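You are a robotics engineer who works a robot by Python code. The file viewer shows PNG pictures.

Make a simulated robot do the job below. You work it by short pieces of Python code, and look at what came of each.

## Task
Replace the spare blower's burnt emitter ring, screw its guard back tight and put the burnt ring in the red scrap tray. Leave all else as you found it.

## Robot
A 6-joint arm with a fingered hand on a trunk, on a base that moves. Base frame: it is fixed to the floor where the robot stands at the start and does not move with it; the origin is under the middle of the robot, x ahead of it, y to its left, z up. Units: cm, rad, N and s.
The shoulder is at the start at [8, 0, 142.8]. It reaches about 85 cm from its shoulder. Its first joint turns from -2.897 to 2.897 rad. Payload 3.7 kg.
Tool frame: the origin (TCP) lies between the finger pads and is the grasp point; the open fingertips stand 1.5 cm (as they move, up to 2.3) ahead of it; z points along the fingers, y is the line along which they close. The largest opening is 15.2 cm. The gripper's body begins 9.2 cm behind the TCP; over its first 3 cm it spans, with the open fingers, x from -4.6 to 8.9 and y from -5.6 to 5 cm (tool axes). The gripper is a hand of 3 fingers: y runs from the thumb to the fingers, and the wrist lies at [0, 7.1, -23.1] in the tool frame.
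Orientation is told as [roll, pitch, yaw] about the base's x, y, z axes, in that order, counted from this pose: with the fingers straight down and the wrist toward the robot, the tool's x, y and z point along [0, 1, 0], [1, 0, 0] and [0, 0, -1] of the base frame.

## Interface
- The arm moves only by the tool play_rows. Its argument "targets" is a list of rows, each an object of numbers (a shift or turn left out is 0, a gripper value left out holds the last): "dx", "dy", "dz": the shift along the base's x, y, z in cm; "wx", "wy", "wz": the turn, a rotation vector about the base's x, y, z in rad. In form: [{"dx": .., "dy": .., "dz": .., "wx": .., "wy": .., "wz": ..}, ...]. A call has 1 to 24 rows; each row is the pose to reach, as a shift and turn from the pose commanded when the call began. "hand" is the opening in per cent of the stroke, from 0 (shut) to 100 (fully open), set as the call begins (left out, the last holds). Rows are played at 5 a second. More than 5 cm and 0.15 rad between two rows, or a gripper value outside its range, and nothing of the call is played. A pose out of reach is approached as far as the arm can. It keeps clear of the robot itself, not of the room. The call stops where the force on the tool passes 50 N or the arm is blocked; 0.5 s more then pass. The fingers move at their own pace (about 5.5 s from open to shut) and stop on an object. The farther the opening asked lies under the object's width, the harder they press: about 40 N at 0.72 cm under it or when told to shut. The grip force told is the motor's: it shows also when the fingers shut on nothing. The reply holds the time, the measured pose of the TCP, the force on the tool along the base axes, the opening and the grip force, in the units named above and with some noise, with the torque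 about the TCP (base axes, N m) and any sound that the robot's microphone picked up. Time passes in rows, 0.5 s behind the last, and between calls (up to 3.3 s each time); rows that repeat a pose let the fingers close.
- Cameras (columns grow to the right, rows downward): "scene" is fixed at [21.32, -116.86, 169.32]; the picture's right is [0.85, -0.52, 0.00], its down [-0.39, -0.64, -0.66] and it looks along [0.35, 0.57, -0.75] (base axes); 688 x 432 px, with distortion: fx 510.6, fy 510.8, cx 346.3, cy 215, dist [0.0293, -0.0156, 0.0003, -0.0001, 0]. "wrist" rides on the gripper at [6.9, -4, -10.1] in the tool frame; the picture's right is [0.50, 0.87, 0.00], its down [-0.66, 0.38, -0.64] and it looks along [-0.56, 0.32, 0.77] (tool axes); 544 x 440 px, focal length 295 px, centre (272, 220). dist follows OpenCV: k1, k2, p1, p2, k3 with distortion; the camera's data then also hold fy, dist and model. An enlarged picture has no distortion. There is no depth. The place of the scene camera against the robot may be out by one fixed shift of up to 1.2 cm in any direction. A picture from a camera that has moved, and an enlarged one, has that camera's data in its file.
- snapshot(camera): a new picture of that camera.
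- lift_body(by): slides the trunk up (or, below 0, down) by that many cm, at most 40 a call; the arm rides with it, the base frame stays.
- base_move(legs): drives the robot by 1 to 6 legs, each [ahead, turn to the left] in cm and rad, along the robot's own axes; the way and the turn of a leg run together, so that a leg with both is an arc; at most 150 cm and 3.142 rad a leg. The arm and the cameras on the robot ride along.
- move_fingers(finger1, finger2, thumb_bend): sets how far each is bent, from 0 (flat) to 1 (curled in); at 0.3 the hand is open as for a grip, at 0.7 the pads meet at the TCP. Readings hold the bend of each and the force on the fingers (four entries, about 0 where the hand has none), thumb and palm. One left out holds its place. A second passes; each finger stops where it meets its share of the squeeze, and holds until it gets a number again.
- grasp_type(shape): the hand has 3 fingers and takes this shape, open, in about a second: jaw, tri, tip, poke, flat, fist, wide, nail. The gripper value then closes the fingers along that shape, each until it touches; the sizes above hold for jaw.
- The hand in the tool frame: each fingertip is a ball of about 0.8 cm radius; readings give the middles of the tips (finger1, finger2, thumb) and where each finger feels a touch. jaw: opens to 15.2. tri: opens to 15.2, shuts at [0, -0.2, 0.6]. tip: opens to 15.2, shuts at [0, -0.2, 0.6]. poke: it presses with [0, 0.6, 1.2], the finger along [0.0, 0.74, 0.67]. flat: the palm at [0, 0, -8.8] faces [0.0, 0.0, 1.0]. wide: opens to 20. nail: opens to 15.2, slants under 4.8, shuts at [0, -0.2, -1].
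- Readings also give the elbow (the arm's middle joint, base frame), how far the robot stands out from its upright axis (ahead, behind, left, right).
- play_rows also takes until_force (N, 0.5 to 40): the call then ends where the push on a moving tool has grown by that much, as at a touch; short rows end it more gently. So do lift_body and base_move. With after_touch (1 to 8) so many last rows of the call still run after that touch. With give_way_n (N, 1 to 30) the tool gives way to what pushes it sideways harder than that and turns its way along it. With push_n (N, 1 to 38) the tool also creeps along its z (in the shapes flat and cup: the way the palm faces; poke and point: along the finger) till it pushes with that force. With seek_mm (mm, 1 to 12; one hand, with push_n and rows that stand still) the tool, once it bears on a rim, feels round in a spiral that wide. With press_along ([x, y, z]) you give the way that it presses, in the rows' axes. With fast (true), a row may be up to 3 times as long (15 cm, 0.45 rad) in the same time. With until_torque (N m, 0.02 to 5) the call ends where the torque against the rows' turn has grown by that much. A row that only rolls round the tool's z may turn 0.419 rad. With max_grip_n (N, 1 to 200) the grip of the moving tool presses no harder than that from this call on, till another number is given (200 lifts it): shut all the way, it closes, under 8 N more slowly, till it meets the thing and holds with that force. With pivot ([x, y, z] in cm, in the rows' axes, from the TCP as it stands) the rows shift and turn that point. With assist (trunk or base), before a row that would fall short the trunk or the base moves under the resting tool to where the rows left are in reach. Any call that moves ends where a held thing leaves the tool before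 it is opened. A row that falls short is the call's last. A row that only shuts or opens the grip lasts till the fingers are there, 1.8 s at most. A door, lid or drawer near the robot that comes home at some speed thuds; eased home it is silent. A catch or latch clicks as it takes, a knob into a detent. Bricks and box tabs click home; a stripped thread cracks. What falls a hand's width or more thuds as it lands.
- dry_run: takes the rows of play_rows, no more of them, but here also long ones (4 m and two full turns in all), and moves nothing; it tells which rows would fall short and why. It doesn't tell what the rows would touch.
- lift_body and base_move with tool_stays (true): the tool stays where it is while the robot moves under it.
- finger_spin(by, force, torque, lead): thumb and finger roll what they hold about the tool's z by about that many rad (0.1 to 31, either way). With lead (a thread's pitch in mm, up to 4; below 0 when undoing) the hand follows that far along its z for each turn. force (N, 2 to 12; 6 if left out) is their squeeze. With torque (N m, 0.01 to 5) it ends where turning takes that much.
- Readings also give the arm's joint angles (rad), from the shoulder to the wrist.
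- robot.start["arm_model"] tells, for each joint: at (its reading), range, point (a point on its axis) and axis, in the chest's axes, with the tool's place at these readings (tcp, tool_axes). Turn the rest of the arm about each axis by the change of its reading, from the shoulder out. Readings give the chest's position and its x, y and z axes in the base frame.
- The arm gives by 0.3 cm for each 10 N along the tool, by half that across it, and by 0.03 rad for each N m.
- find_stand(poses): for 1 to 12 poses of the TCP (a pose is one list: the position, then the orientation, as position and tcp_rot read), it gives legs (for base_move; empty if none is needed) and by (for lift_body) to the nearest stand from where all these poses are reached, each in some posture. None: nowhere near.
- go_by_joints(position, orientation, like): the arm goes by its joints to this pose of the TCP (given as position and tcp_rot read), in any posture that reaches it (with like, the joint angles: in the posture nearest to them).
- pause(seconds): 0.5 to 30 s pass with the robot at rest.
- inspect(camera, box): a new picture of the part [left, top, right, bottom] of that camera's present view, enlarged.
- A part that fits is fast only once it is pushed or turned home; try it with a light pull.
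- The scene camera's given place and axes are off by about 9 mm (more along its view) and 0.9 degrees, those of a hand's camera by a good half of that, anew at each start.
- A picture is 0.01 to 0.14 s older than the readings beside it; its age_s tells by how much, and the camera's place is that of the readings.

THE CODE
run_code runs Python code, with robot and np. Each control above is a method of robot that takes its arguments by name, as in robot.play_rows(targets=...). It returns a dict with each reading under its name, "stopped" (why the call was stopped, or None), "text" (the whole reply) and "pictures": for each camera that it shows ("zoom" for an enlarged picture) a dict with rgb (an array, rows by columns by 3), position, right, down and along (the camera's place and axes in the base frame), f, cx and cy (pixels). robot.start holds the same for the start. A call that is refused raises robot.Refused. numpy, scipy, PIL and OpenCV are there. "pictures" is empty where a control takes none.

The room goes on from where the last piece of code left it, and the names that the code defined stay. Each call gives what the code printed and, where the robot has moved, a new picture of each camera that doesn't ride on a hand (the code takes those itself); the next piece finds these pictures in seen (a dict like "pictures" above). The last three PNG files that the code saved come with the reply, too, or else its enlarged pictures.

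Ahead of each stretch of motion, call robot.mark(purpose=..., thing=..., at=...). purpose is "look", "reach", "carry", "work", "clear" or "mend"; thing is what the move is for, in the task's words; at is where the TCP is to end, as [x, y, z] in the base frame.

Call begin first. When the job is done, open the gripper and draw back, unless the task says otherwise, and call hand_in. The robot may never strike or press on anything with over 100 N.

Request:
begin()

```text
The code runs in /workdir/runs/start0.
t: 0.0
position: [10.07, -43.66, 98.08]
tcp_rot: [-0.001, -0.001, 0.001]
force: [-0.1, 0.1, -0.3]
wrist_torque: [-0.02, 0.0, -0.02]
finger_gap: 15.19
finger_force: 0.1
shape: jaw
bend: [0.3, 0.3, 0.3]
finger forces: [0.1, 0.1, 0.0, 0.0, 0.1, 0.0]
fingertips: [[7.3, 4.21, 0.56], [-7.28, 4.21, 0.62], [0.02, -8.4, 0.57]]
joint angles: [1.363, 0.487, 0.0, 1.478, -0.764, -2.0, -1.682]
elbow: [11.89, -18.72, 114.15]
trunk travel left (down, up): [-78.8, 5.2]
robot x, y, heading: [-0.01, -0.31, 0.001]
stands out: [26.8, 26.8, 30.4, 52.1]
chest position: [0.05, -0.04, 142.72]
chest axes: [[1.0, 0.0, 0.0], [0.0, 1.0, 0.0001], [0.0, -0.0001, 1.0]]
at 0 s; pictures: scene
```

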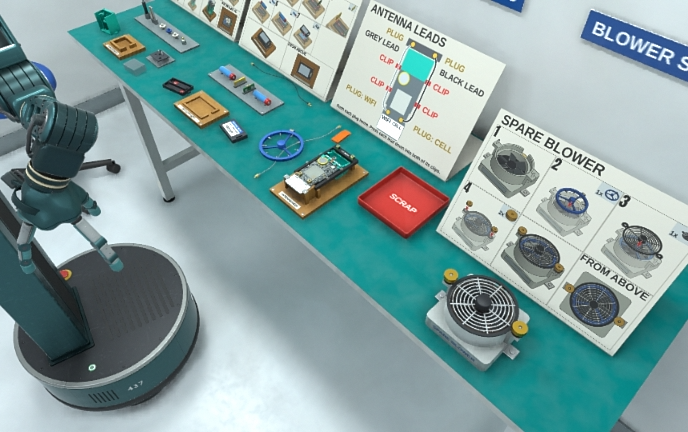

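```python
from PIL import Image
import json
print(robot.start.keys())
print(robot.start['arm_model'])
def sv(p,name):
    Image.fromarray(np.asarray(p['rgb']).astype(np.uint8)).save(name)
def insp(cam,box,name):
    r=robot.inspect(camera=cam,box=box)
    p=r['pictures']['zoom']; sv(p,name); return p
z1=insp('scene',[430,100,688,360],'card.png')
z2=insp('scene',[415,255,545,375],'blower.png')
z3=insp('scene',[240,110,370,220],'ring.png')
print({k:(v if k!='rgb' else v.shape) for k,v in z1.items()})
print({k:(v if k!='rgb' else v.shape) for k,v in robot.start['pictures']['scene'].items()})
```

```text
dict_keys(['stopped', 'text', 't', 'position', 'tcp_rot', 'force', 'wrist_torque', 'finger_gap', 'finger_force', 'shape', 'bend', 'finger forces', 'fingertips', 'joint angles', 'elbow', 'trunk travel left (down, up)', 'robot x, y, heading', 'stands out', 'chest position', 'chest axes', 'pictures', 'arm_model'])
{'at': [1.36328, 0.48625, 0.0, 1.47864, -0.76393, -2.00015, -1.68215], 'range': [[-2.86234, 2.86234], [-1.15192, 2.16421], [0.0, 0.0], [0.03491, 2.56563], [-2.86234, 2.86234], [-2.00713, 0.95993], [-3.00197, 3.00197]], 'point': [[8.0, 0.02, 9.83], [8.0, 0.02, 0.01], [8.99, -4.66, -9.05], [11.93, -18.63, -28.53], [13.8, -27.51, -28.55], [17.18, -43.59, -21.71], [12.68, -43.59, -27.07]], 'axis': [[0.0, -0.0001, -1.0], [-0.9786, -0.206, 0.0], [0.0, 0.0, 0.0], [-0.9786, -0.206, 0.0], [0.1902, -0.9035, 0.3842], [-0.7614, 0.1113, 0.6387], [-0.6427, -0.0003, -0.7661]], 'slides': [False, False, False, False, False, False, False], 'tcp': [10.11, -43.6, -44.77], 'tool_axes': [[0.0, 1.0, -0.0004], [1.0, 0.0, 0.0001], [0.0001, -0.0004, -1.0]]}
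{'position': array([  21.32, -116.86,  169.32]), 'right': array([ 0.8515, -0.5244,  0.    ]), 'down': array([-0.3917, -0.636 , -0.6649]), 'along': array([ 0.3487,  0.5661, -0.7469]), 'f': 853.1, 'cx': 112.3, 'cy': 191.6, 'age_s': 0.098, 'rgb': (433, 688, 3)}
{'position': array([  21.32, -116.86,  169.32]), 'right': array([ 0.8515, -0.5244,  0.    ]), 'down': array([-0.3917, -0.636 , -0.6649]), 'along': array([ 0.3487,  0.5661, -0.7469]), 'f': 510.6, 'cx': 346.3, 'cy': 215.0, 'fy': 510.8, 'dist': array([ 0.0293, -0.0156,  0.0003, -0.0001,  0.    ]), 'model': 'radial', 'age_s': 0.098, 'rgb': (432, 688, 3)}
at 0 s; pictures: card.png, blower.png, ring.png
```

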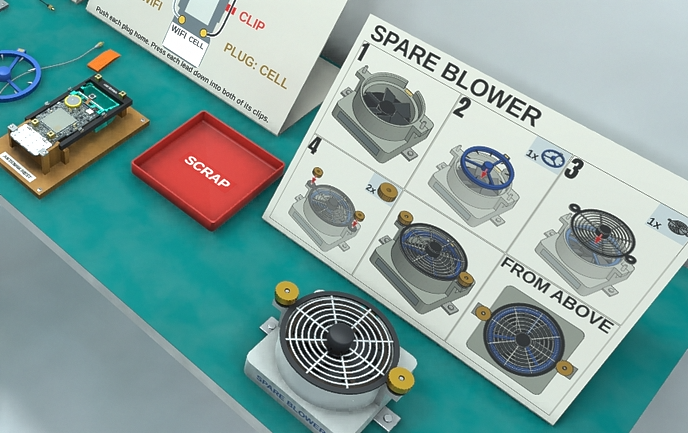

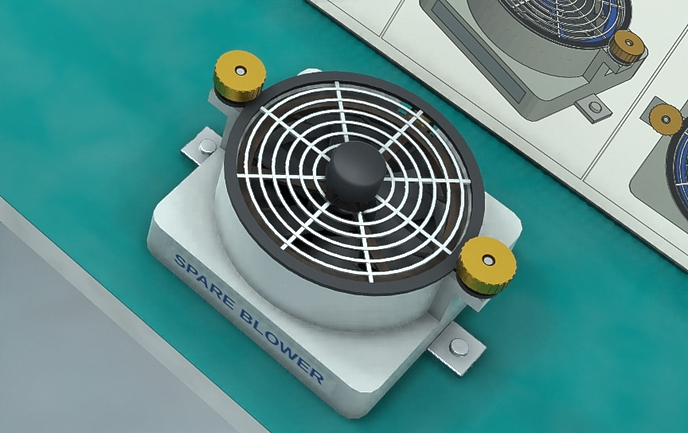

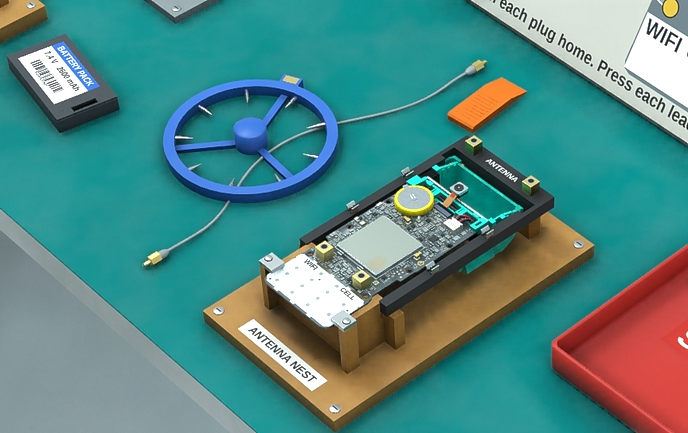

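```python
a=insp('scene',[470,120,580,205],'c1.png')
b=insp('scene',[525,160,640,245],'c2.png')
c=insp('scene',[550,255,660,345],'c3.png')
```

```text
at 0 s; pictures: c1.png, c2.png, c3.png
```

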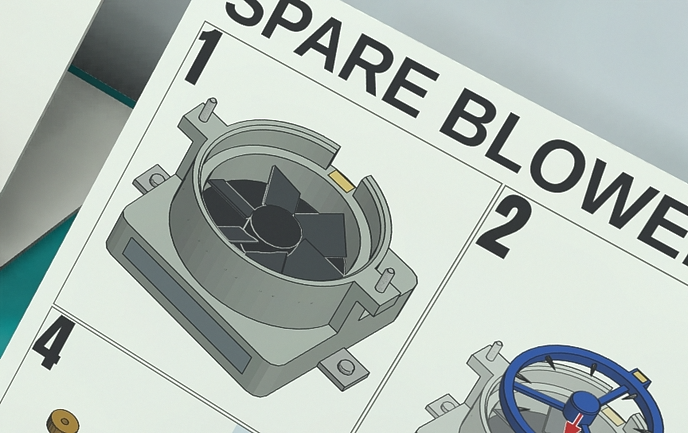

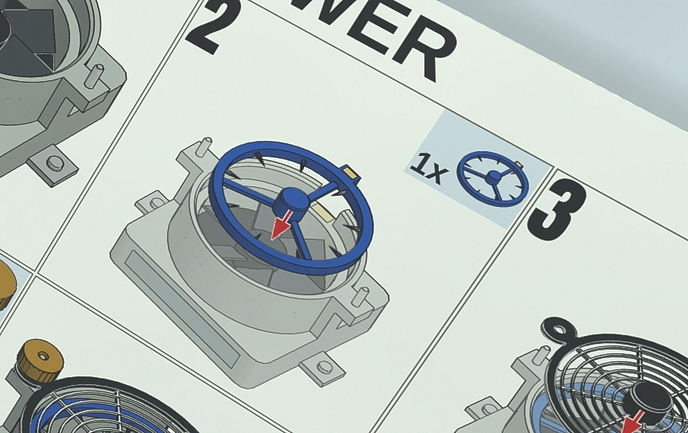

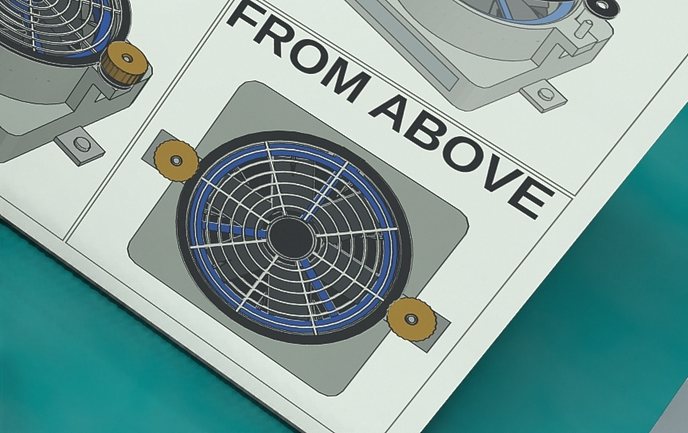

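```python
a=insp('scene',[595,205,688,285],'c4.png')
b=insp('scene',[445,190,575,305],'c5.png')
zr=insp('scene',[245,118,325,173],'ring2.png')
```

```text
at 0 s; pictures: c4.png, c5.png, ring2.png
```

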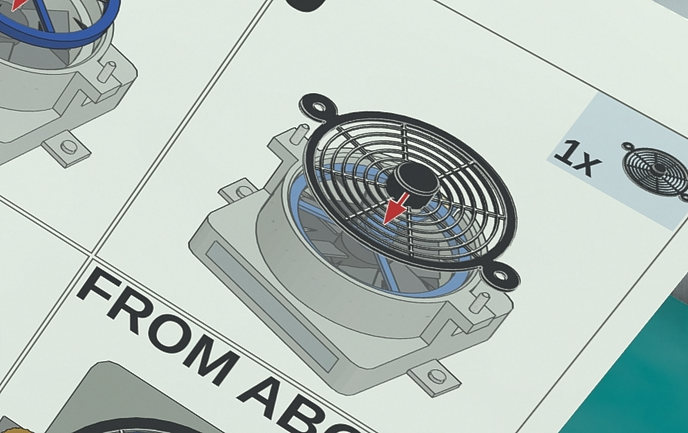

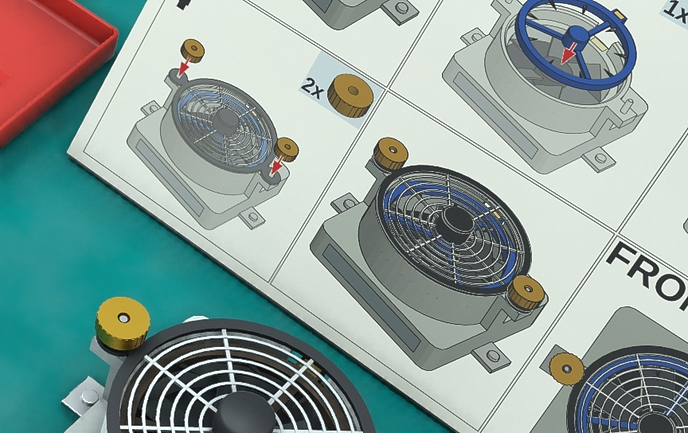

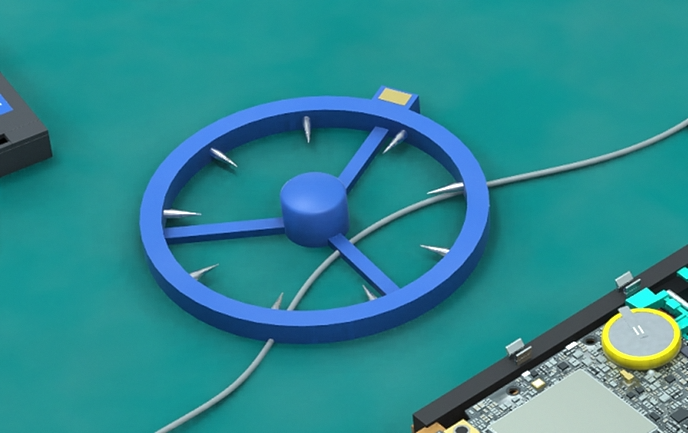

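```python
import cv2
np.set_printoptions(precision=3,suppress=True,linewidth=150)
def ray(p,u,v):
    if 'dist' in p and p['dist'] is not None:
        K=np.array([[p['f'],0,p['cx']],[0,p.get('fy',p['f']),p['cy']],[0,0,1.]])
        x,y=cv2.undistortPoints(np.array([[[u,v]]],float),K,np.array(p['dist'],float))[0,0]
    else:
        x=(u-p['cx'])/p['f']; y=(v-p['cy'])/p.get('fy',p['f'])
    d=np.array(p['along'])+x*np.array(p['right'])+y*np.array(p['down'])
    return np.array(p['position'],float),d/np.linalg.norm(d)
def hit(p,u,v,z):
    o,d=ray(p,u,v); return o+d*(z-o[2])/d[2]
def proj(p,X):
    d=np.array(X,float)-np.array(p['position'])
    z=d@np.array(p['along']); return np.array([p['cx']+p['f']*(d@np.array(p['right']))/z,p['cy']+p.get('fy',p['f'])*(d@np.array(p['down']))/z])
S=robot.start['pictures']['scene']
print('leg foot',hit(S,169,200,0))
for z in (70,75,80,85,90):
    print(z,'leg top',hit(S,125,88,z-4),'edge',hit(S,70,37,z),hit(S,300,240,z),hit(S,518,431,z))
    print('  ring',hit(S,282,146,z+1),'tray',hit(S,404,203,z),'blower',hit(S,483,301,z+7), 'card',hit(S,437,230,z),hit(S,612,355,z))
w=robot.snapshot(camera='wrist')['pictures']['wrist']; sv(w,'w.png')
print({k:(v if k!='rgb' else v.shape) for k,v in w.items()})
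a=insp('scene',[0,0,344,216],'s1.png')
a=insp('scene',[0,90,230,420],'s2.png')
```

```text
leg foot [36.567 61.491  0.   ]
70 leg top [35.29  51.479 66.   ] edge [26.596 88.01  70.   ] [ 53.477 -42.631  70.   ] [  66.682 -104.847   70.   ]
  ring [65.372 -9.45  71.   ] tray [ 82.993 -45.991  70.   ] blower [ 76.194 -82.521  77.   ] card [ 84.604 -57.976  70.   ] [  94.32  -103.733   70.   ]
75 leg top [34.614 43.333 71.   ] edge [26.33  77.697 75.   ] [ 51.858 -46.368  75.   ] [  64.398 -105.452   75.   ]
  ring [ 63.132 -14.913  76.   ] tray [ 79.888 -49.559  75.   ] blower [ 73.222 -84.38   82.   ] card [ 81.418 -60.94   75.   ] [  90.645 -104.394   75.   ]
80 leg top [33.937 35.186 76.   ] edge [26.065 67.383 80.   ] [ 50.239 -50.105  80.   ] [  62.114 -106.057   80.   ]
  ring [ 60.892 -20.375  81.   ] tray [ 76.783 -53.127  80.   ] blower [ 70.25 -86.24  87.  ] card [ 78.233 -63.905  80.   ] [  86.97  -105.055   80.   ]
85 leg top [33.261 27.04  81.   ] edge [25.799 57.069 85.   ] [ 48.62  -53.842  85.   ] [  59.831 -106.661   85.   ]
  ring [ 58.651 -25.837  86.   ] tray [ 73.679 -56.694  85.   ] blower [ 67.278 -88.1    92.   ] card [ 75.047 -66.869  85.   ] [  83.295 -105.715   85.   ]
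90 leg top [32.585 18.893 86.   ] edge [25.533 46.756 90.   ] [ 47.001 -57.579  90.   ] [  57.547 -107.266   90.   ]
  ring [ 56.411 -31.299  91.   ] tray [ 70.574 -60.262  90.   ] blower [ 64.306 -89.96   97.   ] card [ 71.861 -69.833  90.   ] [  79.62  -106.376   90.   ]
{'position': array([  6.06, -36.8 , 108.19]), 'right': array([0.867, 0.499, 0.002]), 'down': array([ 0.381, -0.664,  0.644]), 'along': array([ 0.323, -0.557, -0.765]), 'f': 294.6, 'cx': 272.0, 'cy': 220.0, 'age_s': 0.088, 'rgb': (440, 544, 3)}
at 0 s; pictures: w.png, s1.png, s2.png
```

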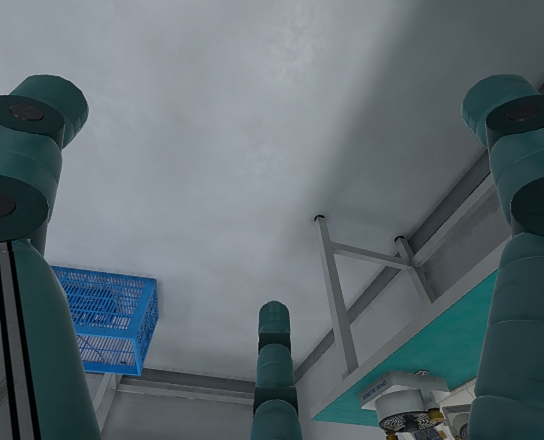

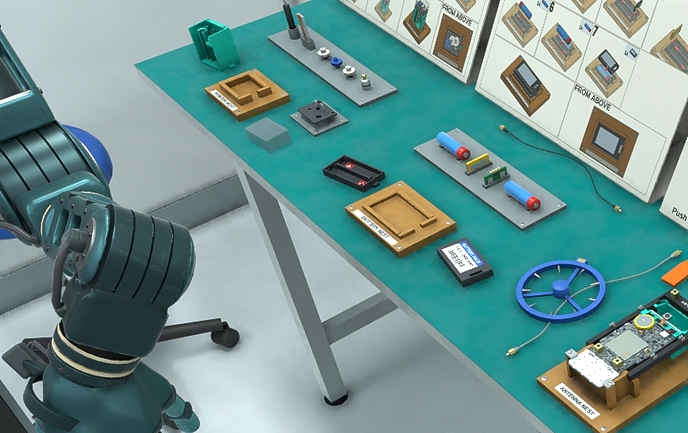

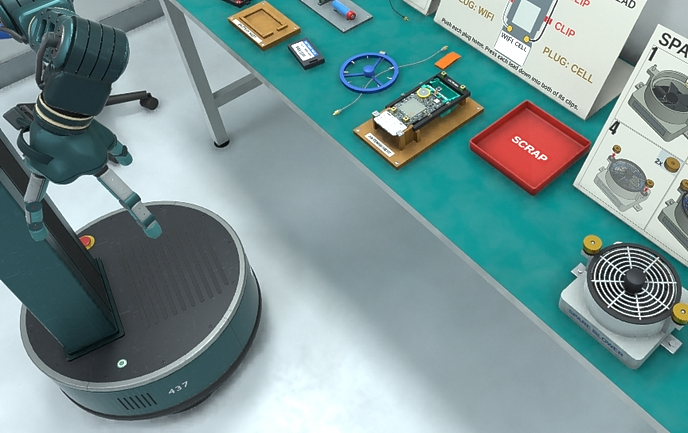

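```python
wz=insp('wrist',[350,355,460,440],'wz.png')
zb=insp('scene',[418,262,538,376],'zb.png')
```

```text
at 0 s; pictures: wz.png, zb.png
```

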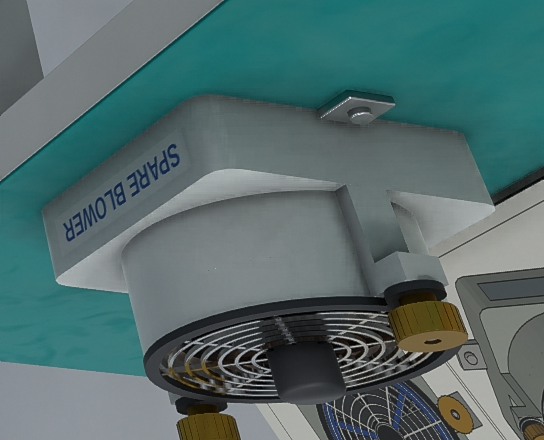

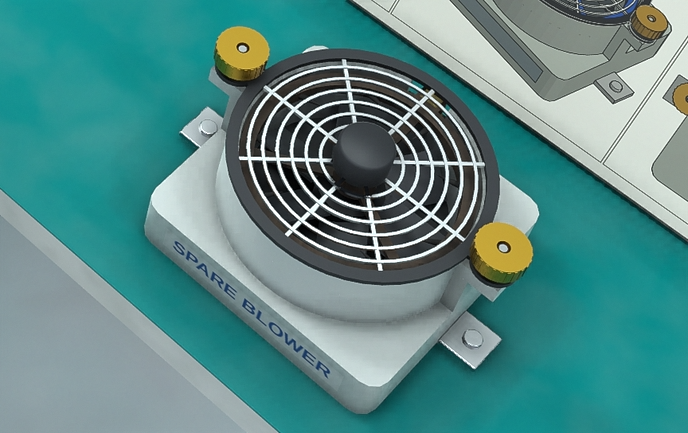

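```python
def tri(obs):
    A=np.zeros((3,3));b=np.zeros(3);R=[]
    for p,u,v in obs:
        o,d=ray(p,u,v);M=np.eye(3)-np.outer(d,d);A+=M;b+=M@o;R.append((o,M))
    X=np.linalg.solve(A,b)
    return X,[round(float(np.linalg.norm(M@(X-o))),2) for o,M in R]
print('nutL',tri([(wz,432,341),(zb,242,47)]))
print('knob',tri([(wz,311,393),(zb,362,148)]))
print('bolt',tri([(wz,360,118),(zb,208,127)]))
X,_=tri([(wz,432,341),(zb,242,47)])
zn=X[2]
nl=hit(zb,242,47,zn); nr=hit(zb,503,247,zn)
print(nl,nr,np.linalg.norm(nl-nr),np.arctan2(*(nl-nr)[[1,0]]))
print('nut dia',np.linalg.norm(hit(zb,474,247,zn)-hit(zb,533,247,zn)))
print('knob dia',np.linalg.norm(hit(zb,332,150,zn)-hit(zb,392,150,zn)))
zt=tri([(wz,360,118),(zb,208,127)])[0][2]-0.6
print('edge',hit(S,70,37,zt),hit(S,300,240,zt),hit(S,518,431,zt))
print('ring',hit(zr,314,195,zt+2),'tray',hit(S,404,203,zt),'card',hit(S,437,230,zt),hit(S,612,355,zt))
print('ring dia',np.linalg.norm(hit(zr,140,215,zt+.8)-hit(zr,490,205,zt+.8)),'hub',np.linalg.norm(hit(zr,280,197,zt+2)-hit(zr,347,197,zt+2)))
```

```text
nutL (array([ 68.005, -79.188,  89.068]), [0.18, 0.18])
knob (array([ 69.289, -86.72 ,  88.937]), [0.24, 0.24])
bolt (array([ 67.836, -78.505,  80.872]), [0.12, 0.12])
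[ 67.844 -79.337  89.068] [ 70.932 -94.416  89.068] 15.392367042243986 1.7727865308392503
nut dia 2.7271077002575494
knob dia 2.8803227935262288
edge [26.05  66.821 80.272] [ 50.151 -50.309  80.272] [  61.99  -106.089   80.272]
ring [ 60.733 -20.505  82.272] tray [ 76.614 -53.321  80.272] card [ 78.059 -64.066  80.272] [  86.77  -105.091   80.272]
ring dia 11.676514371276044 hub 2.218119803501724
at 0 s; pictures: none, as the robot has not moved
```

```python
from scipy.spatial.transform import Rotation as Rot
from scipy.optimize import least_squares
AM=robot.start['arm_model']
q0=np.array(AM['at']);PT=np.array(AM['point']);AX=np.array(AM['axis']);RG=np.array(AM['range'])
idx=[0,1,3,4,5,6]
def fk(q):
    R=np.eye(3);t=np.zeros(3);pts=[]
    for i in range(7):
        pts.append(R@PT[i]+t)
        if i==2: continue
        Ri=Rot.from_rotvec(AX[i]/np.linalg.norm(AX[i])*(q[i]-q0[i])).as_matrix()
        t=R@(PT[i]-Ri@PT[i])+t;R=R@Ri
    return R@np.array(AM['tcp'])+t,R@np.array(AM['tool_axes']).T,np.array(pts)
R0=np.array([[0,1,0],[1,0,0],[0,0,-1.]]).T
def Rof(rpy): return Rot.from_euler('xyz',rpy).as_matrix()@R0
def Rz(a): return Rot.from_rotvec([0,0,a]).as_matrix()
def ik(P,R,base,cz,qi):
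    Rb=Rz(base[2]);Pc=Rb.T@(np.array(P)-np.array([base[0],base[1],cz]));Rc=Rb.T@R
    def f(x):
        q=np.zeros(7);q[idx]=x;p,r,_=fk(q)
        return np.r_[p-Pc,30*Rot.from_matrix(r@Rc.T).as_rotvec()]
    s=least_squares(f,np.clip(np.array(qi)[idx],RG[idx,0]+1e-3,RG[idx,1]-1e-3),bounds=(RG[idx,0],RG[idx,1]))
    q=np.zeros(7);q[idx]=s.x
    el=Rb@fk(q)[2][3]+np.array([base[0],base[1],cz])
    return q,np.linalg.norm(s.fun),el
TH=0.204
N_=np.array([np.cos(TH),np.sin(TH),0]);T_=np.array([-np.sin(TH),np.cos(TH),0])
def nt(n,t,z): return n*N_+t*T_+np.array([0,0,z])
def tont(P): return np.array([P@N_,P@T_,P[2]])
print('leg R',tont(hit(w,320,217,0)),tont(hit(w,400,239,0)),'table end',tont(hit(w,312,419,80.2)))
rc=hit(zr,315,210,81);tb=hit(zr,397,97,81);print('tab dir',np.arctan2(*(tb-rc)[[1,0]]),rc)
print('tray',[tont(hit(S,u,v,82.2)) for u,v in [(359,198),(401,166),(450,198),(408,232)]])
print('nest',[tont(hit(S,u,v,81)) for u,v in [(270,189),(302,215),(368,172)]])
b=nt(9,-69,0);base=[b[0],b[1],TH];print(base)
for cz in (142.7,134):
  for name,P in (('nutR',nt(50.2,-107,89.5)),('ring',nt(55.3,-32.4,82.5))):
    for yaw in np.arange(-3.0,3.2,0.5):
        best=None
        for s5,s7 in ((0,0),(-.7,-1.7),(.7,1.7),(-.3,-2.8),(.3,2.8)):
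            r=ik(P,Rof([0,0,yaw]),base,cz,[0,.7,0,1.4,s5,-1.5,s7])
            if best is None or r[1]<best[1]-1e-3: best=r
        print(cz,name,yaw,best[0],round(best[1],2),best[2][2].round(1))
```

```text
leg R [  48.3   -114.741    0.   ] [  92.912 -115.346   -0.   ] table end [  40.28  -127.095   80.2  ]
tab dir 0.6459167141404475 [ 60.99  -19.804  81.   ]
tray [array([ 56.26 , -60.488,  82.2  ]), array([ 71.577, -59.791,  82.2  ]), array([ 71.824, -75.169,  82.2  ]), array([ 56.905, -75.392,  82.2  ])]
nest [array([ 43.474, -42.731,  81.   ]), array([ 43.68, -54.52,  81.  ]), array([ 64.977, -54.803,  81.   ])]
[np.float64(22.791948372725876), np.float64(-65.74592831023833), 0.204]
142.7 nutR -3.0 [ 0.963  0.5    0.     1.133  0.568 -1.212  2.153] 0.0 114.4
142.7 nutR -2.5 [ 0.992  0.632  0.     0.893  0.696 -1.446  1.65 ] 0.0 117.3
142.7 nutR -2.0 [ 0.985  0.875  0.     0.4    0.648 -1.56   1.116] 0.0 123.5
142.7 nutR -1.5 [ 0.948  0.966  0.     0.236  0.461 -1.695  0.695] 1.86 126.2
142.7 nutR -1.0 [ 0.895  0.977  0.     0.236  0.204 -1.819  0.296] 3.08 126.5
142.7 nutR -0.5 [ 0.835  0.98   0.     0.235 -0.088 -1.841 -0.127] 3.29 126.6
142.7 nutR 0.0 [ 0.778  0.971  0.     0.235 -0.364 -1.756 -0.538] 2.46 126.4
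142.7 nutR 0.5 [ 0.733  0.955  0.     0.235 -0.583 -1.58  -0.916] 0.73 125.9
142.7 nutR 1.0 [ 0.713  0.706  0.     0.752 -0.697 -1.524 -1.45 ] 0.0 119.0
142.7 nutR 1.5 [ 0.726  0.546  0.     1.051 -0.642 -1.308 -1.943] 0.0 115.4
142.7 nutR 2.0 [ 0.777  0.449  0.     1.22  -0.401 -1.088 -2.493] 0.0 113.5
142.7 nutR 2.5 [ 0.902  0.417  0.     1.264  0.113 -0.984  3.002] 2.31 112.9
142.7 nutR 3.0 [ 0.93   0.451  0.     1.216  0.411 -1.094  2.475] 0.0 113.5
142.7 ring -3.0 [-0.869  0.813  0.     0.236  2.311  0.771  1.465] 0.28 121.8
142.7 ring -2.5 [-0.811  0.608  0.     0.661 -0.401 -0.645 -2.523] 0.0 116.7
142.7 ring -2.0 [-0.736  0.589  0.     0.697  0.227 -0.61   2.799] 0.0 116.3
142.7 ring -1.5 [-0.67   0.719  0.     0.436  0.715 -0.749  1.938] 0.0 119.3
142.7 ring -1.0 [-0.637  0.829  0.     0.236  0.82  -0.994  1.398] 1.79 122.2
142.7 ring -0.5 [-0.638  0.853  0.     0.236  0.702 -1.273  1.061] 4.09 122.9
142.7 ring 0.0 [-0.666  0.876  0.     0.236  0.511 -1.49   0.724] 6.1 123.5
142.7 ring 0.5 [-0.712  0.891  0.     0.236  0.263 -1.63   0.361] 7.45 124.0
142.7 ring 1.0 [-0.766  0.896  0.     0.236 -0.019 -1.675 -0.026] 7.88 124.1
142.7 ring 1.5 [-0.82   0.89   0.     0.235 -0.299 -1.616 -0.411] 7.32 123.9
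142.7 ring 2.0 [-0.864  0.873  0.     0.235 -0.54  -1.465 -0.77 ] 5.86 123.5
142.7 ring 2.5 [-0.889  0.85   0.     0.235 -0.723 -1.238 -1.105] 3.78 122.8
142.7 ring 3.0 [-0.886  0.825  0.     0.236  2.314  0.953  1.694] 1.48 122.1
134 nutR -3.0 [ 0.963  0.525  0.     1.421  0.53  -1.48   2.32 ] 0.0 106.2
134 nutR -2.5 [ 0.992  0.629  0.     1.231  0.697 -1.703  1.864] 0.0 108.5
134 nutR -2.0 [ 0.985  0.761  0.     0.975  0.698 -1.923  1.406] 0.0 111.7
134 nutR -1.5 [ 0.948  0.967  0.     0.538  0.508 -2.007  0.856] 0.52 117.5
134 nutR -1.0 [ 0.895  1.109  0.     0.236  0.217 -2.005  0.332] 0.26 121.9
134 nutR -0.5 [ 0.835  1.127  0.     0.199 -0.093 -2.007 -0.14 ] 0.5 122.5
134 nutR 0.0 [ 0.777  1.043  0.     0.376 -0.394 -2.007 -0.633] 0.28 119.9
134 nutR 0.5 [ 0.733  0.82   0.     0.855 -0.648 -1.993 -1.206] 0.0 113.3
134 nutR 1.0 [ 0.713  0.679  0.     1.135 -0.718 -1.796 -1.683] 0.0 109.7
134 nutR 1.5 [ 0.727  0.562  0.     1.353 -0.617 -1.566 -2.132] 0.0 107.0
134 nutR 2.0 [ 0.777  0.483  0.     1.496 -0.36  -1.376 -2.614] 0.0 105.4
134 nutR 2.5 [ 0.908  0.452  0.     1.536  0.105 -1.291  3.002] 3.07 104.8
134 nutR 3.0 [ 0.93   0.484  0.     1.493  0.37  -1.38   2.599] 0.0 105.4
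134 ring -3.0 [-0.87   0.599  0.     1.021 -0.582 -1.218 -2.117] 0.0 107.8
134 ring -2.5 [-0.811  0.517  0.     1.168 -0.276 -1.039 -2.707] 0.0 106.1
134 ring -2.0 [-0.736  0.506  0.     1.187  0.153 -1.01   2.904] 0.0 105.9
134 ring -1.5 [-0.67   0.567  0.     1.079  0.51  -1.155  2.283] 0.0 107.1
134 ring -1.0 [-0.633  0.699  0.     0.83   0.685 -1.369  1.751] 0.0 110.1
134 ring -0.5 [-0.633  0.984  0.     0.236  0.682 -1.44   1.166] 0.37 118.0
134 ring 0.0 [-0.662  1.002  0.     0.236  0.514 -1.665  0.8  ] 2.56 118.6
134 ring 0.5 [-0.71   1.015  0.     0.236  0.271 -1.813  0.401] 4.02 119.0
134 ring 1.0 [-0.767  1.019  0.     0.236 -0.02  -1.861 -0.029] 4.48 119.1
134 ring 1.5 [-0.822  1.014  0.     0.235 -0.307 -1.798 -0.457] 3.88 118.9
134 ring 2.0 [-0.868  1.     0.     0.235 -0.541 -1.638 -0.85 ] 2.3 118.5
134 ring 2.5 [-0.894  0.981  0.     0.235 -0.697 -1.405 -1.214] 0.03 117.9
134 ring 3.0 [-0.889  0.677  0.     0.874 -0.673 -1.341 -1.82 ] 0.0 109.6
at 0 s; pictures: none, as the robot has not moved
```

```python
for bn,bt in ((12,-69),(13,-68)):
  b=nt(bn,bt,0);base=[b[0],b[1],TH];print(base)
  for name,P,yaw in (('nutR',nt(50.2,-107,90),-2.5),('nutRh',nt(50.2,-107,99),-2.5),('nutL',nt(50.2,-91.5,90),-2.4),('nutLh',nt(50.2,-91.5,97),-2.4),
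        ('ctr',nt(50.2,-99.2,88),-2.3),('ctrh',nt(50.2,-99.2,98),-2.3),('park1',nt(45,-82,82),-2.4),('park1h',nt(45,-82,95),-2.4),('guard',nt(47.3,-67,83),-2.3),('guardh',nt(47.3,-67,95),-2.3),
        ('tray',nt(64,-68,83),-2.3),('ring',nt(55.3,-32.4,82.5),-1.86),('ringh',nt(55.3,-32.4,95),-1.86)):
    r=ik(P,Rof([0,0,yaw]),base,142.72,[0,.6,0,1.2,.5,-1.3,2])
    print(name,r[0],round(r[1],2),tont(r[2]).round(1))
# card lean
print('card top', [tont(hit(S,502,109,z)) for z in (100,105,110)], tont(hit(S,437,230,80.2)))
```

```text
[np.float64(25.72974055907097), np.float64(-65.13816431833874), 0.204]
nutR [ 1.045  0.562  0.     1.042  0.695 -1.54   1.66 ] 0.0 [ 30.6 -87.3 115.7]
nutRh [ 1.045  0.582  0.     1.349  0.715 -1.789  1.872] 0.0 [ 30.9 -87.7 116.1]
nutL [ 0.825  0.175  0.     1.656  0.682 -1.64   1.895] 0.0 [ 26.4 -75.9 109.7]
nutLh [ 0.825  0.226  0.     1.859  0.71  -1.835  2.06 ] 0.0 [ 27.5 -77.1 110.2]
ctr [ 0.952  0.379  0.     1.277  0.701 -1.649  1.612] 0.0 [ 29.2 -81.9 112.3]
ctrh [ 0.952  0.42   0.     1.594  0.752 -1.918  1.854] 0.0 [ 29.9 -82.9 113. ]
park1 [ 0.721 -0.131  0.     1.707  0.673 -1.377  1.817] 0.0 [ 19.3 -68.3 108.4]
park1h [ 0.721 -0.084  0.     2.162  0.674 -1.772  2.128] 0.0 [ 20.5 -69.4 108.4]
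guard [ 0.103 -0.235  0.     1.838  0.507 -1.105  2.287] 0.0 [ 15.5 -68.5 108.7]
guardh [ 0.103 -0.187  0.     2.26   0.449 -1.524  2.508] 0.0 [ 17.1 -68.7 108.5]
tray [ 0.084  0.27   0.     1.256  0.519 -1.028  2.261] 0.0 [ 32.4 -70.  110.8]
ring [-0.76   0.489  0.     0.88   0.31  -0.72   2.659] 0.0 [ 33.9 -55.8 114.2]
ringh [-0.76   0.452  0.     1.424  0.216 -1.211  2.817] 0.0 [ 33.1 -56.5 113.5]
[np.float64(26.506416623886135), np.float64(-63.956312258923845), 0.204]
nutR [ 1.074  0.577  0.     1.014  0.697 -1.548  1.629] 0.0 [ 31.3 -86.9 116. ]
nutRh [ 1.074  0.594  0.     1.326  0.719 -1.799  1.844] 0.0 [ 31.5 -87.3 116.4]
nutL [ 0.865  0.177  0.     1.653  0.69  -1.663  1.865] 0.0 [ 27.1 -75.2 109.7]
nutLh [ 0.865  0.228  0.     1.856  0.722 -1.857  2.032] 0.0 [ 28.2 -76.5 110.3]
ctr [ 0.985  0.388  0.     1.263  0.701 -1.666  1.583] 0.0 [ 29.9 -81.4 112.5]
ctrh [ 0.985  0.427  0.     1.582  0.757 -1.934  1.828] 0.0 [ 30.6 -82.4 113.1]
park1 [ 0.777 -0.133  0.     1.709  0.681 -1.412  1.772] 0.0 [ 20.3 -67.3 108.4]
park1h [ 0.777 -0.086  0.     2.164  0.693 -1.803  2.089] 0.0 [ 21.4 -68.4 108.4]
guard [ 0.155 -0.26   0.     1.859  0.532 -1.127  2.233] 0.0 [ 15.7 -67.1 108.8]
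guardh [ 0.155 -0.213  0.     2.283  0.476 -1.541  2.465] 0.0 [ 17.3 -67.4 108.6]
tray [ 0.113  0.24   0.     1.299  0.529 -1.054  2.24 ] 0.0 [ 32.4 -69.3 110.4]
ring [-0.759  0.428  0.     0.985  0.296 -0.763  2.677] 0.0 [ 33.6 -56.  113.1]
ringh [-0.759  0.409  0.     1.496  0.215 -1.239  2.823] 0.0 [ 33.2 -56.4 112.8]
card top [array([ 86.303, -74.659, 100.   ]), array([ 79.877, -77.839, 105.   ]), array([ 73.45, -81.02, 110.  ])] [ 63.515 -78.519  80.2  ]
at 0 s; pictures: none, as the robot has not moved
```

```python
b=nt(10.5,-69,0);BASE=[b[0],b[1],TH]
H=nt(50.2,-106,99)
cur=np.array(robot.start['robot x, y, heading'])
Hl=Rz(-TH)@(H-b)+np.array([cur[0],cur[1],0])
qh,e,_=ik(H,Rof([0,0,-2.5]),BASE,142.72,[0,.6,0,1.2,.5,-1.3,2])
print(Hl,qh,e)
robot.mark(purpose='reach',thing="spare blower's guard nut",at=[float(x) for x in Hl])
r=robot.go_by_joints(position=[float(x) for x in Hl],orientation=[0,0,-2.5-TH],like=[float(x) for x in qh])
print(r['text'])
w=robot.snapshot(camera='wrist')['pictures']['wrist']; sv(w,'w.png')
```

```text
[ 39.69 -37.31  99.  ] [ 1.007  0.579  0.     1.353  0.708 -1.768  1.901] 4.483299450250805e-14
t: 4.4
position: [39.64, -37.27, 98.9]
tcp_rot: [0.001, 0.0, -2.702]
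force: [-0.9, 0.8, 1.4]
wrist_torque: [-0.01, 0.01, 0.03]
finger_gap: 15.19
finger_force: 0.0
shape: jaw
bend: [0.3, 0.3, 0.3]
finger forces: [0.0, 0.0, 0.1, 0.1, 0.1, 0.1]
fingertips: [[7.3, 4.21, 0.56], [-7.28, 4.21, 0.62], [0.02, -8.4, 0.57]]
joint angles: [1.012, 0.585, 0.0, 1.34, 0.71, -1.765, 1.892]
elbow: [19.31, -18.34, 116.0]
trunk travel left (down, up): [-78.8, 5.2]
robot x, y, heading: [-0.01, -0.31, 0.001]
stands out: [48.9, 26.8, 30.4, 46.6]
chest position: [0.06, -0.04, 142.71]
chest axes: [[1.0, 0.0, -0.0001], [0.0, 1.0, 0.0001], [0.0001, -0.0001, 1.0]]
at 4 s; pictures: scene, w.png
```

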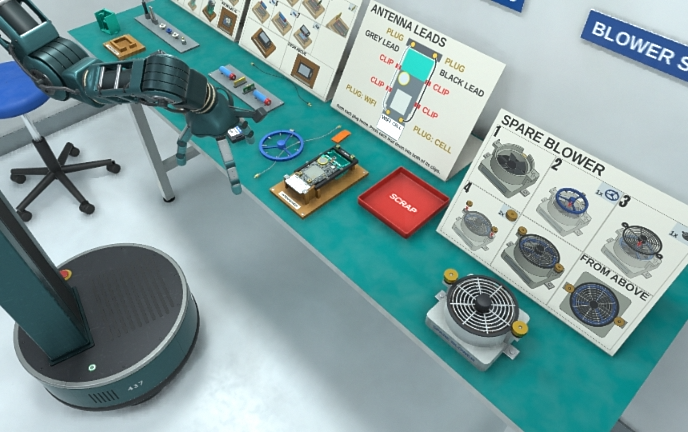

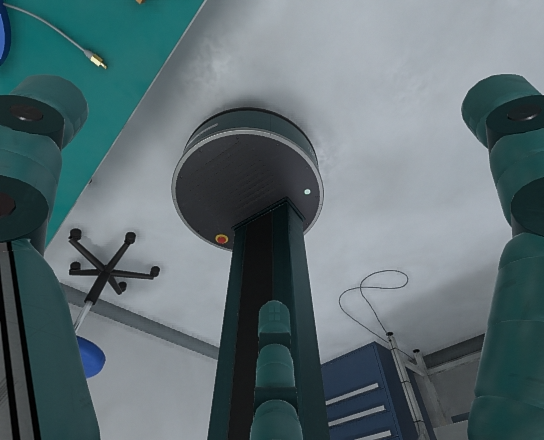

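```python
print('cabinet',hit(w,375,342,0),'cord',hit(w,385,270,0))
def sim(st,legs):
    x,y,h=st
    for a,t in legs:
        if abs(t)<1e-6: x+=a*np.cos(h);y+=a*np.sin(h)
        else:
            R=a/t;x+=R*(np.sin(h+t)-np.sin(h));y-=R*(np.cos(h+t)-np.cos(h));h+=t
    return np.array([x,y,h])
cur=np.array(r['robot x, y, heading'])
mk=lambda v:[[8,-v[0]],[v[1],0],[8,v[0]+TH-cur[2]]]
s=least_squares(lambda v:(sim(cur,mk(v))-BASE)[:2],[1.3,55])
legs=[[float(a),float(t)] for a,t in mk(s.x)];print(legs)
robot.mark(purpose='reach',thing="spare blower's guard nut",at=[float(x) for x in H])
r=robot.base_move(legs=legs)
print(r['text'])
w=robot.snapshot(camera='wrist')['pictures']['wrist']; sv(w,'w.png')
```

```text
cabinet [-169.164   15.499    0.   ] cord [-95.423 -20.615   0.   ]
[[8.0, -1.3552518183681954], [57.92575087575578, 0.0], [8.0, 1.5582518183681955]]
t: 14.9
position: [70.91, -93.06, 99.06]
tcp_rot: [0.0, 0.005, -2.496]
force: [-0.4, 0.1, -0.1]
wrist_torque: [0.04, -0.01, -0.04]
finger_gap: 15.19
finger_force: 0.1
shape: jaw
bend: [0.3, 0.3, 0.3]
finger forces: [0.0, 0.0, 0.0, 0.0, 0.0, 0.1]
fingertips: [[7.3, 4.21, 0.56], [-7.28, 4.21, 0.62], [0.02, -8.4, 0.57]]
joint angles: [1.012, 0.586, 0.0, 1.337, 0.71, -1.765, 1.888]
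elbow: [47.3, -78.36, 116.02]
trunk travel left (down, up): [-78.8, 5.2]
robot x, y, heading: [24.75, -64.56, 0.205]
stands out: [48.9, 26.8, 30.4, 46.7]
chest position: [24.5, -64.52, 142.82]
chest axes: [[0.9791, 0.2035, 0.0005], [-0.2035, 0.9791, 0.0002], [-0.0004, -0.0003, 1.0]]
at 15 s; pictures: scene, w.png
```

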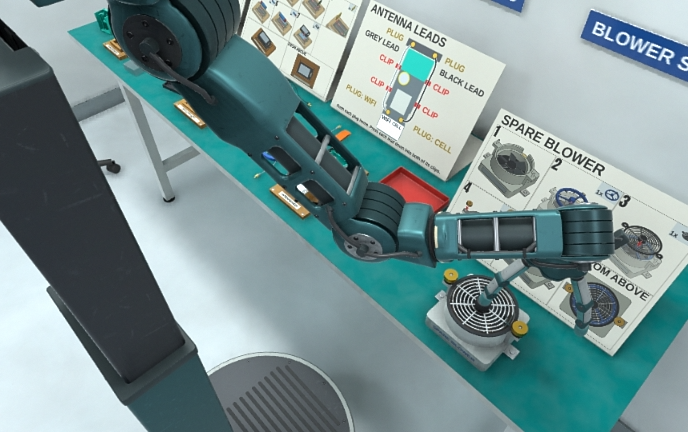

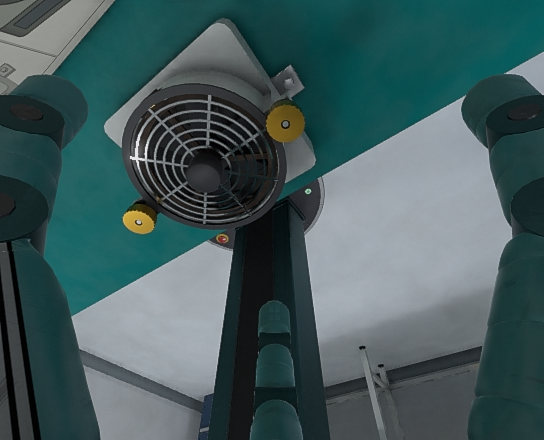

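```python
rA=r
wA=w
wA1=insp('wrist',[240,80,331,154],'a1.png')
wA2=insp('wrist',[95,180,186,254],'a2.png')
wA3=insp('wrist',[95,50,325,240],'a3.png')
```

```text
at 15 s; pictures: a1.png, a2.png, a3.png
```

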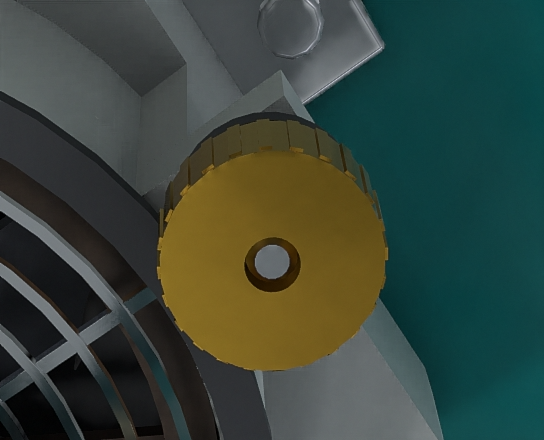

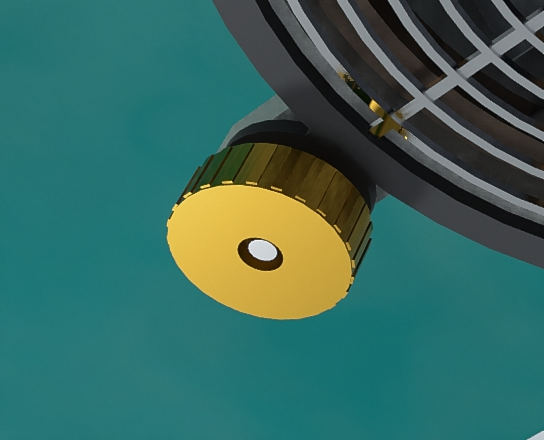

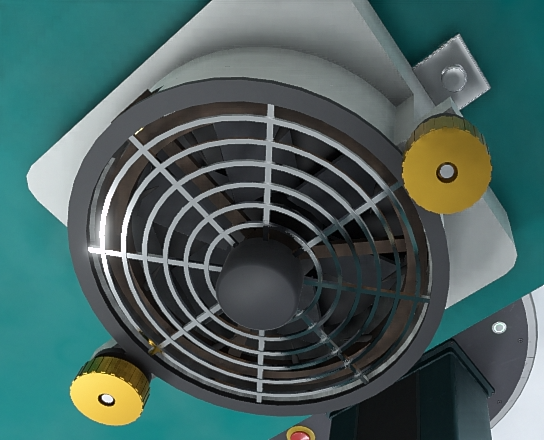

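```python
sA1=insp('scene',[430,262,545,345],'a4.png')
sA2=insp('scene',[470,262,600,345],'a5.png')
def Rtool(r): return Rof(r['tcp_rot'])
def tips(r): return np.array(r['position'])+np.array(r['fingertips'])@Rtool(r).T
print([proj(sA2,t) for t in tips(rA)])
print([proj(wA,t) for t in tips(rA)])
```

```text
[array([541.149, 343.866]), array([ 52.577, 191.763]), array([348.991, -43.695])]
[array([478.525, 106.828]), array([274.442, 307.021]), array([ 74.433, 106.991])]
at 15 s; pictures: a4.png, a5.png
```

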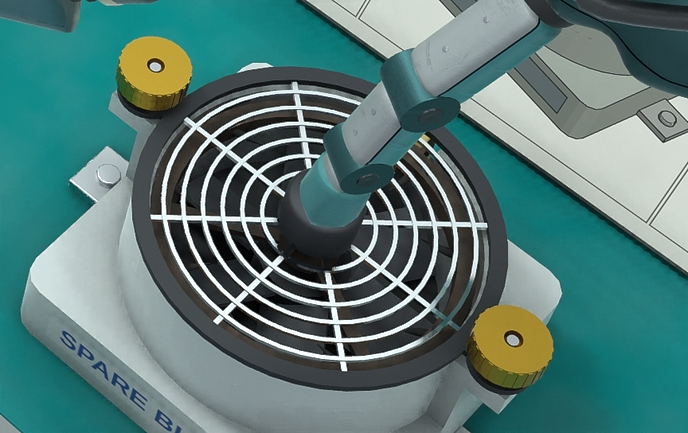

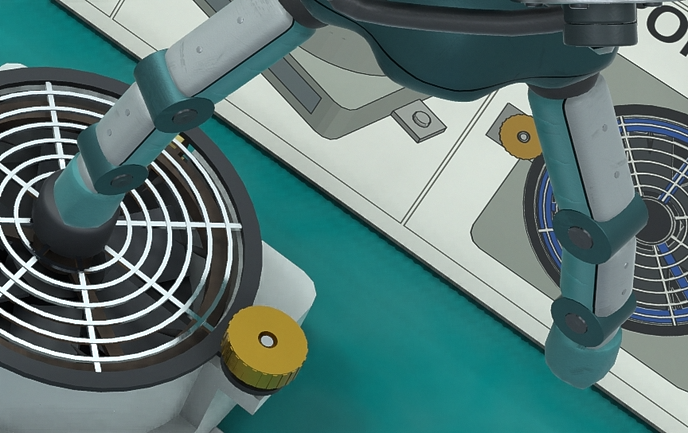

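```python
print(sA2['f'],wA1['f'])
def shifted(p,d):
    q=dict(p);q['position']=np.array(p['position'])+d;return q
dS=np.zeros(3)
for t,(u,v) in zip(tips(rA)[:2],[(577,358),(85,200)]):
    o,d=ray(sA2,u,v); dS+=0.5*((t-o)-d*((t-o)@d))
print(dS)
print('nutR',tri([(wA1,273,264),(shifted(sA1,dS),513,338)]))
print('nutL',tri([(wA2,260.5,253.5),(shifted(sA1,dS),155.5,65)]))
f1=insp('wrist',[453,65,544,139],'f1.png')
f2=insp('wrist',[229,280,320,354],'f2.png')
f3=insp('wrist',[5,65,96,139],'f3.png')
print([proj(p,t) for p,t in zip((f1,f2,f3),tips(rA))])
```

```text
2671.7 1751.6
[-0.532  0.85  -0.107]
nutR (array([ 70.378, -93.632,  89.058]), [0.05, 0.05])
nutL (array([ 67.221, -78.53 ,  89.296]), [0.14, 0.14])
[array([154.635, 248.717]), array([271.618, 160.601]), array([414.327, 249.683])]
at 15 s; pictures: f1.png, f2.png, f3.png
```

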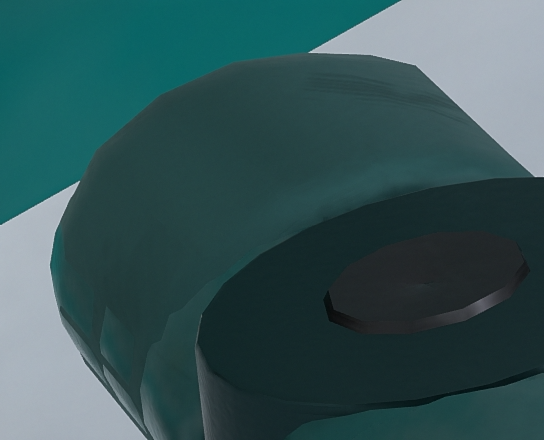

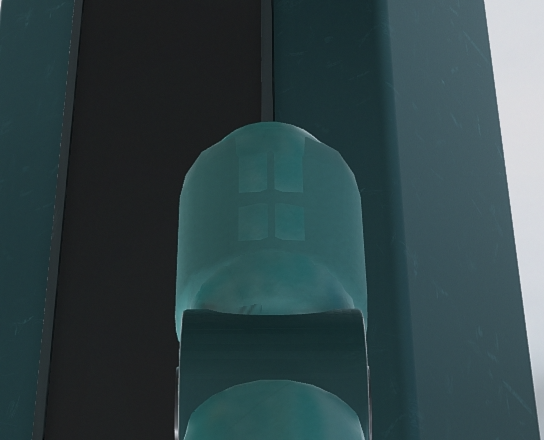

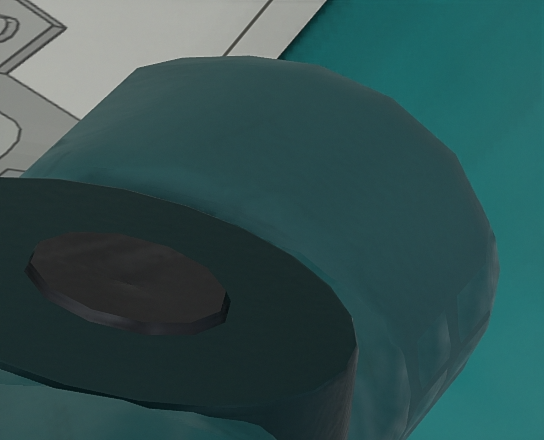

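```python
LOG=[]
def show(r):
    print('t',r['t'],'stop',r['stopped'],'pos',r['position'],'rot',r['tcp_rot'],'F',r['force'],'T',r['wrist_torque'],'gap',r['finger_gap'],'grip',r['finger_force'])
    print('   ff',r.get('finger forces'),'tips',r.get('fingertips'),'q',r.get('joint angles'),'chest',r.get('chest position'))
def upd(rr):
    global r
    r=rr;LOG.append({k:v for k,v in rr.items() if k!='pictures'});return rr
def mkrows(wps,yaw=None,speed=14.,minn=3,hold=0,Rg=None,smooth=2.0,P0=None):
    P0=np.array(r['position'],float) if P0 is None else np.array(P0,float);Rc=Rtool(r)
    if Rg is None: Rg=Rc if yaw is None else Rof([0,0,yaw])
    rv=Rot.from_matrix(Rg@Rc.T).as_rotvec()
    pts=[P0]+[np.array(p,float) for p in wps]
    path=[pts[0]]
    for i in range(1,len(pts)-1):
        a,b_,c=pts[i-1],pts[i],pts[i+1]
        d1=min(smooth,np.linalg.norm(a-b_)/2);d2=min(smooth,np.linalg.norm(c-b_)/2)
        s=b_+(a-b_)/max(np.linalg.norm(a-b_),1e-9)*d1;e=b_+(c-b_)/max(np.linalg.norm(c-b_),1e-9)*d2
        for u in np.linspace(0,1,9): path.append((1-u)**2*s+2*u*(1-u)*b_+u*u*e)
    path.append(pts[-1]);path=np.array(path)
    L=np.r_[0,np.cumsum(np.linalg.norm(np.diff(path,axis=0),axis=1)+1e-9)]
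    n=int(max(minn,np.ceil(L[-1]/speed*5),np.ceil(np.linalg.norm(rv)/0.09)));n=min(n,24-hold)
    rows=[]
    for k in range(1,n+1):
        u=k/n;s=0.35*u+0.65*(3*u*u-2*u**3)
        p=np.array([np.interp(s*L[-1],L,path[:,j]) for j in range(3)])-P0
        rows.append(dict(zip(('dx','dy','dz','wx','wy','wz'),map(float,np.r_[p,s*rv]))))
    return rows+[dict(rows[-1]) for _ in range(hold)]
def go(wps,yaw=None,speed=14.,minn=3,hold=0,Rg=None,smooth=2.0,P0=None,**kw):
    rows=mkrows(wps,yaw,speed,minn,hold,Rg,smooth,P0)
    rr=upd(robot.play_rows(targets=rows,**kw));show(rr);return rr
def snap(name='w.png'):
    p=robot.snapshot(camera='wrist')['pictures']['wrist'];sv(p,name);return p
def zoomat(cam,X,half,name):
    p=robot.snapshot(camera=cam)['pictures'][cam];u,v=proj(p,X)
    Hh,W=p['rgb'].shape[:2];hv=half*Hh/W
    u=np.clip(u,half,W-half);v=np.clip(v,hv,Hh-hv)
    return insp(cam,[int(round(u-half)),int(round(v-hv)),int(round(u+half)),int(round(v+hv))],name)
def mark(p,t,at): robot.mark(purpose=p,thing=t,at=[float(x) for x in at])
NR=np.array([70.38,-93.63,89.1]);NL=np.array([67.25,-78.55,89.15])
mark('reach','right guard nut',NR+[0,0,1])
upd(robot.grasp_type(shape='tip'));show(r)
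go([NR+[0,0,3.6]],yaw=-2.5,minn=18,hand=31)
print(r['text']); print(r['pictures'].keys())
rB=r
wB=snap();wB1=zoomat('wrist',NR,46,'b1.png');sB=zoomat('scene',NR+[0,0,1],58,'b2.png')
```

```text
t 15.8 stop None pos [70.95, -93.07, 99.04] rot [0.0, 0.005, -2.498] F [0.4, 0.5, 1.0] T [0.01, 0.01, 0.01] gap 15.19 grip 0.1
   ff [0.0, 0.0, 0.0, 0.1, 0.1, 0.1] tips [[7.3, 4.21, 0.56], [-7.28, 4.21, 0.62], [0.02, -8.4, 0.57]] q [1.012, 0.586, 0.0, 1.337, 0.71, -1.763, 1.888] chest [24.44, -64.53, 142.75]
t 19.6 stop None pos [70.44, -93.56, 92.65] rot [0.0, 0.005, -2.498] F [-0.6, -0.9, 0.5] T [-0.02, -0.01, -0.03] gap 4.64 grip 0.0
   ff [0.1, 0.1, 0.1, 0.0, 0.1, 0.1] tips [[2.58, 1.65, 0.6], [-2.78, 1.61, 0.57], [0.01, -3.18, 0.62]] q [1.03, 0.564, 0.0, 1.133, 0.696, -1.602, 1.73] chest [24.43, -64.54, 142.75]
t: 19.6
position: [70.44, -93.56, 92.65]
tcp_rot: [0.0, 0.005, -2.498]
force: [-0.6, -0.9, 0.5]
wrist_torque: [-0.02, -0.01, -0.03]
finger_gap: 4.64
finger_force: 0.0
shape: tip
bend: [0.58, 0.58, 0.57]
finger forces: [0.1, 0.1, 0.1, 0.0, 0.1, 0.1]
fingertips: [[2.58, 1.65, 0.6], [-2.78, 1.61, 0.57], [0.01, -3.18, 0.62]]
joint angles: [1.03, 0.564, 0.0, 1.133, 0.696, -1.602, 1.73]
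elbow: [46.72, -78.26, 115.8]
joints allow a turn about the tool's z of: [1.222, -1.047]
trunk travel left (down, up): [-78.8, 5.2]
robot x, y, heading: [24.74, -64.57, 0.205]
stands out: [48.2, 26.8, 30.4, 46.5]
chest position: [24.43, -64.54, 142.75]
chest axes: [[0.9792, 0.2028, 0.0], [-0.2028, 0.9792, 0.0002], [0.0001, -0.0002, 1.0]]
dict_keys([])
at 20 s; pictures: scene, w.png, b1.png, b2.png
```

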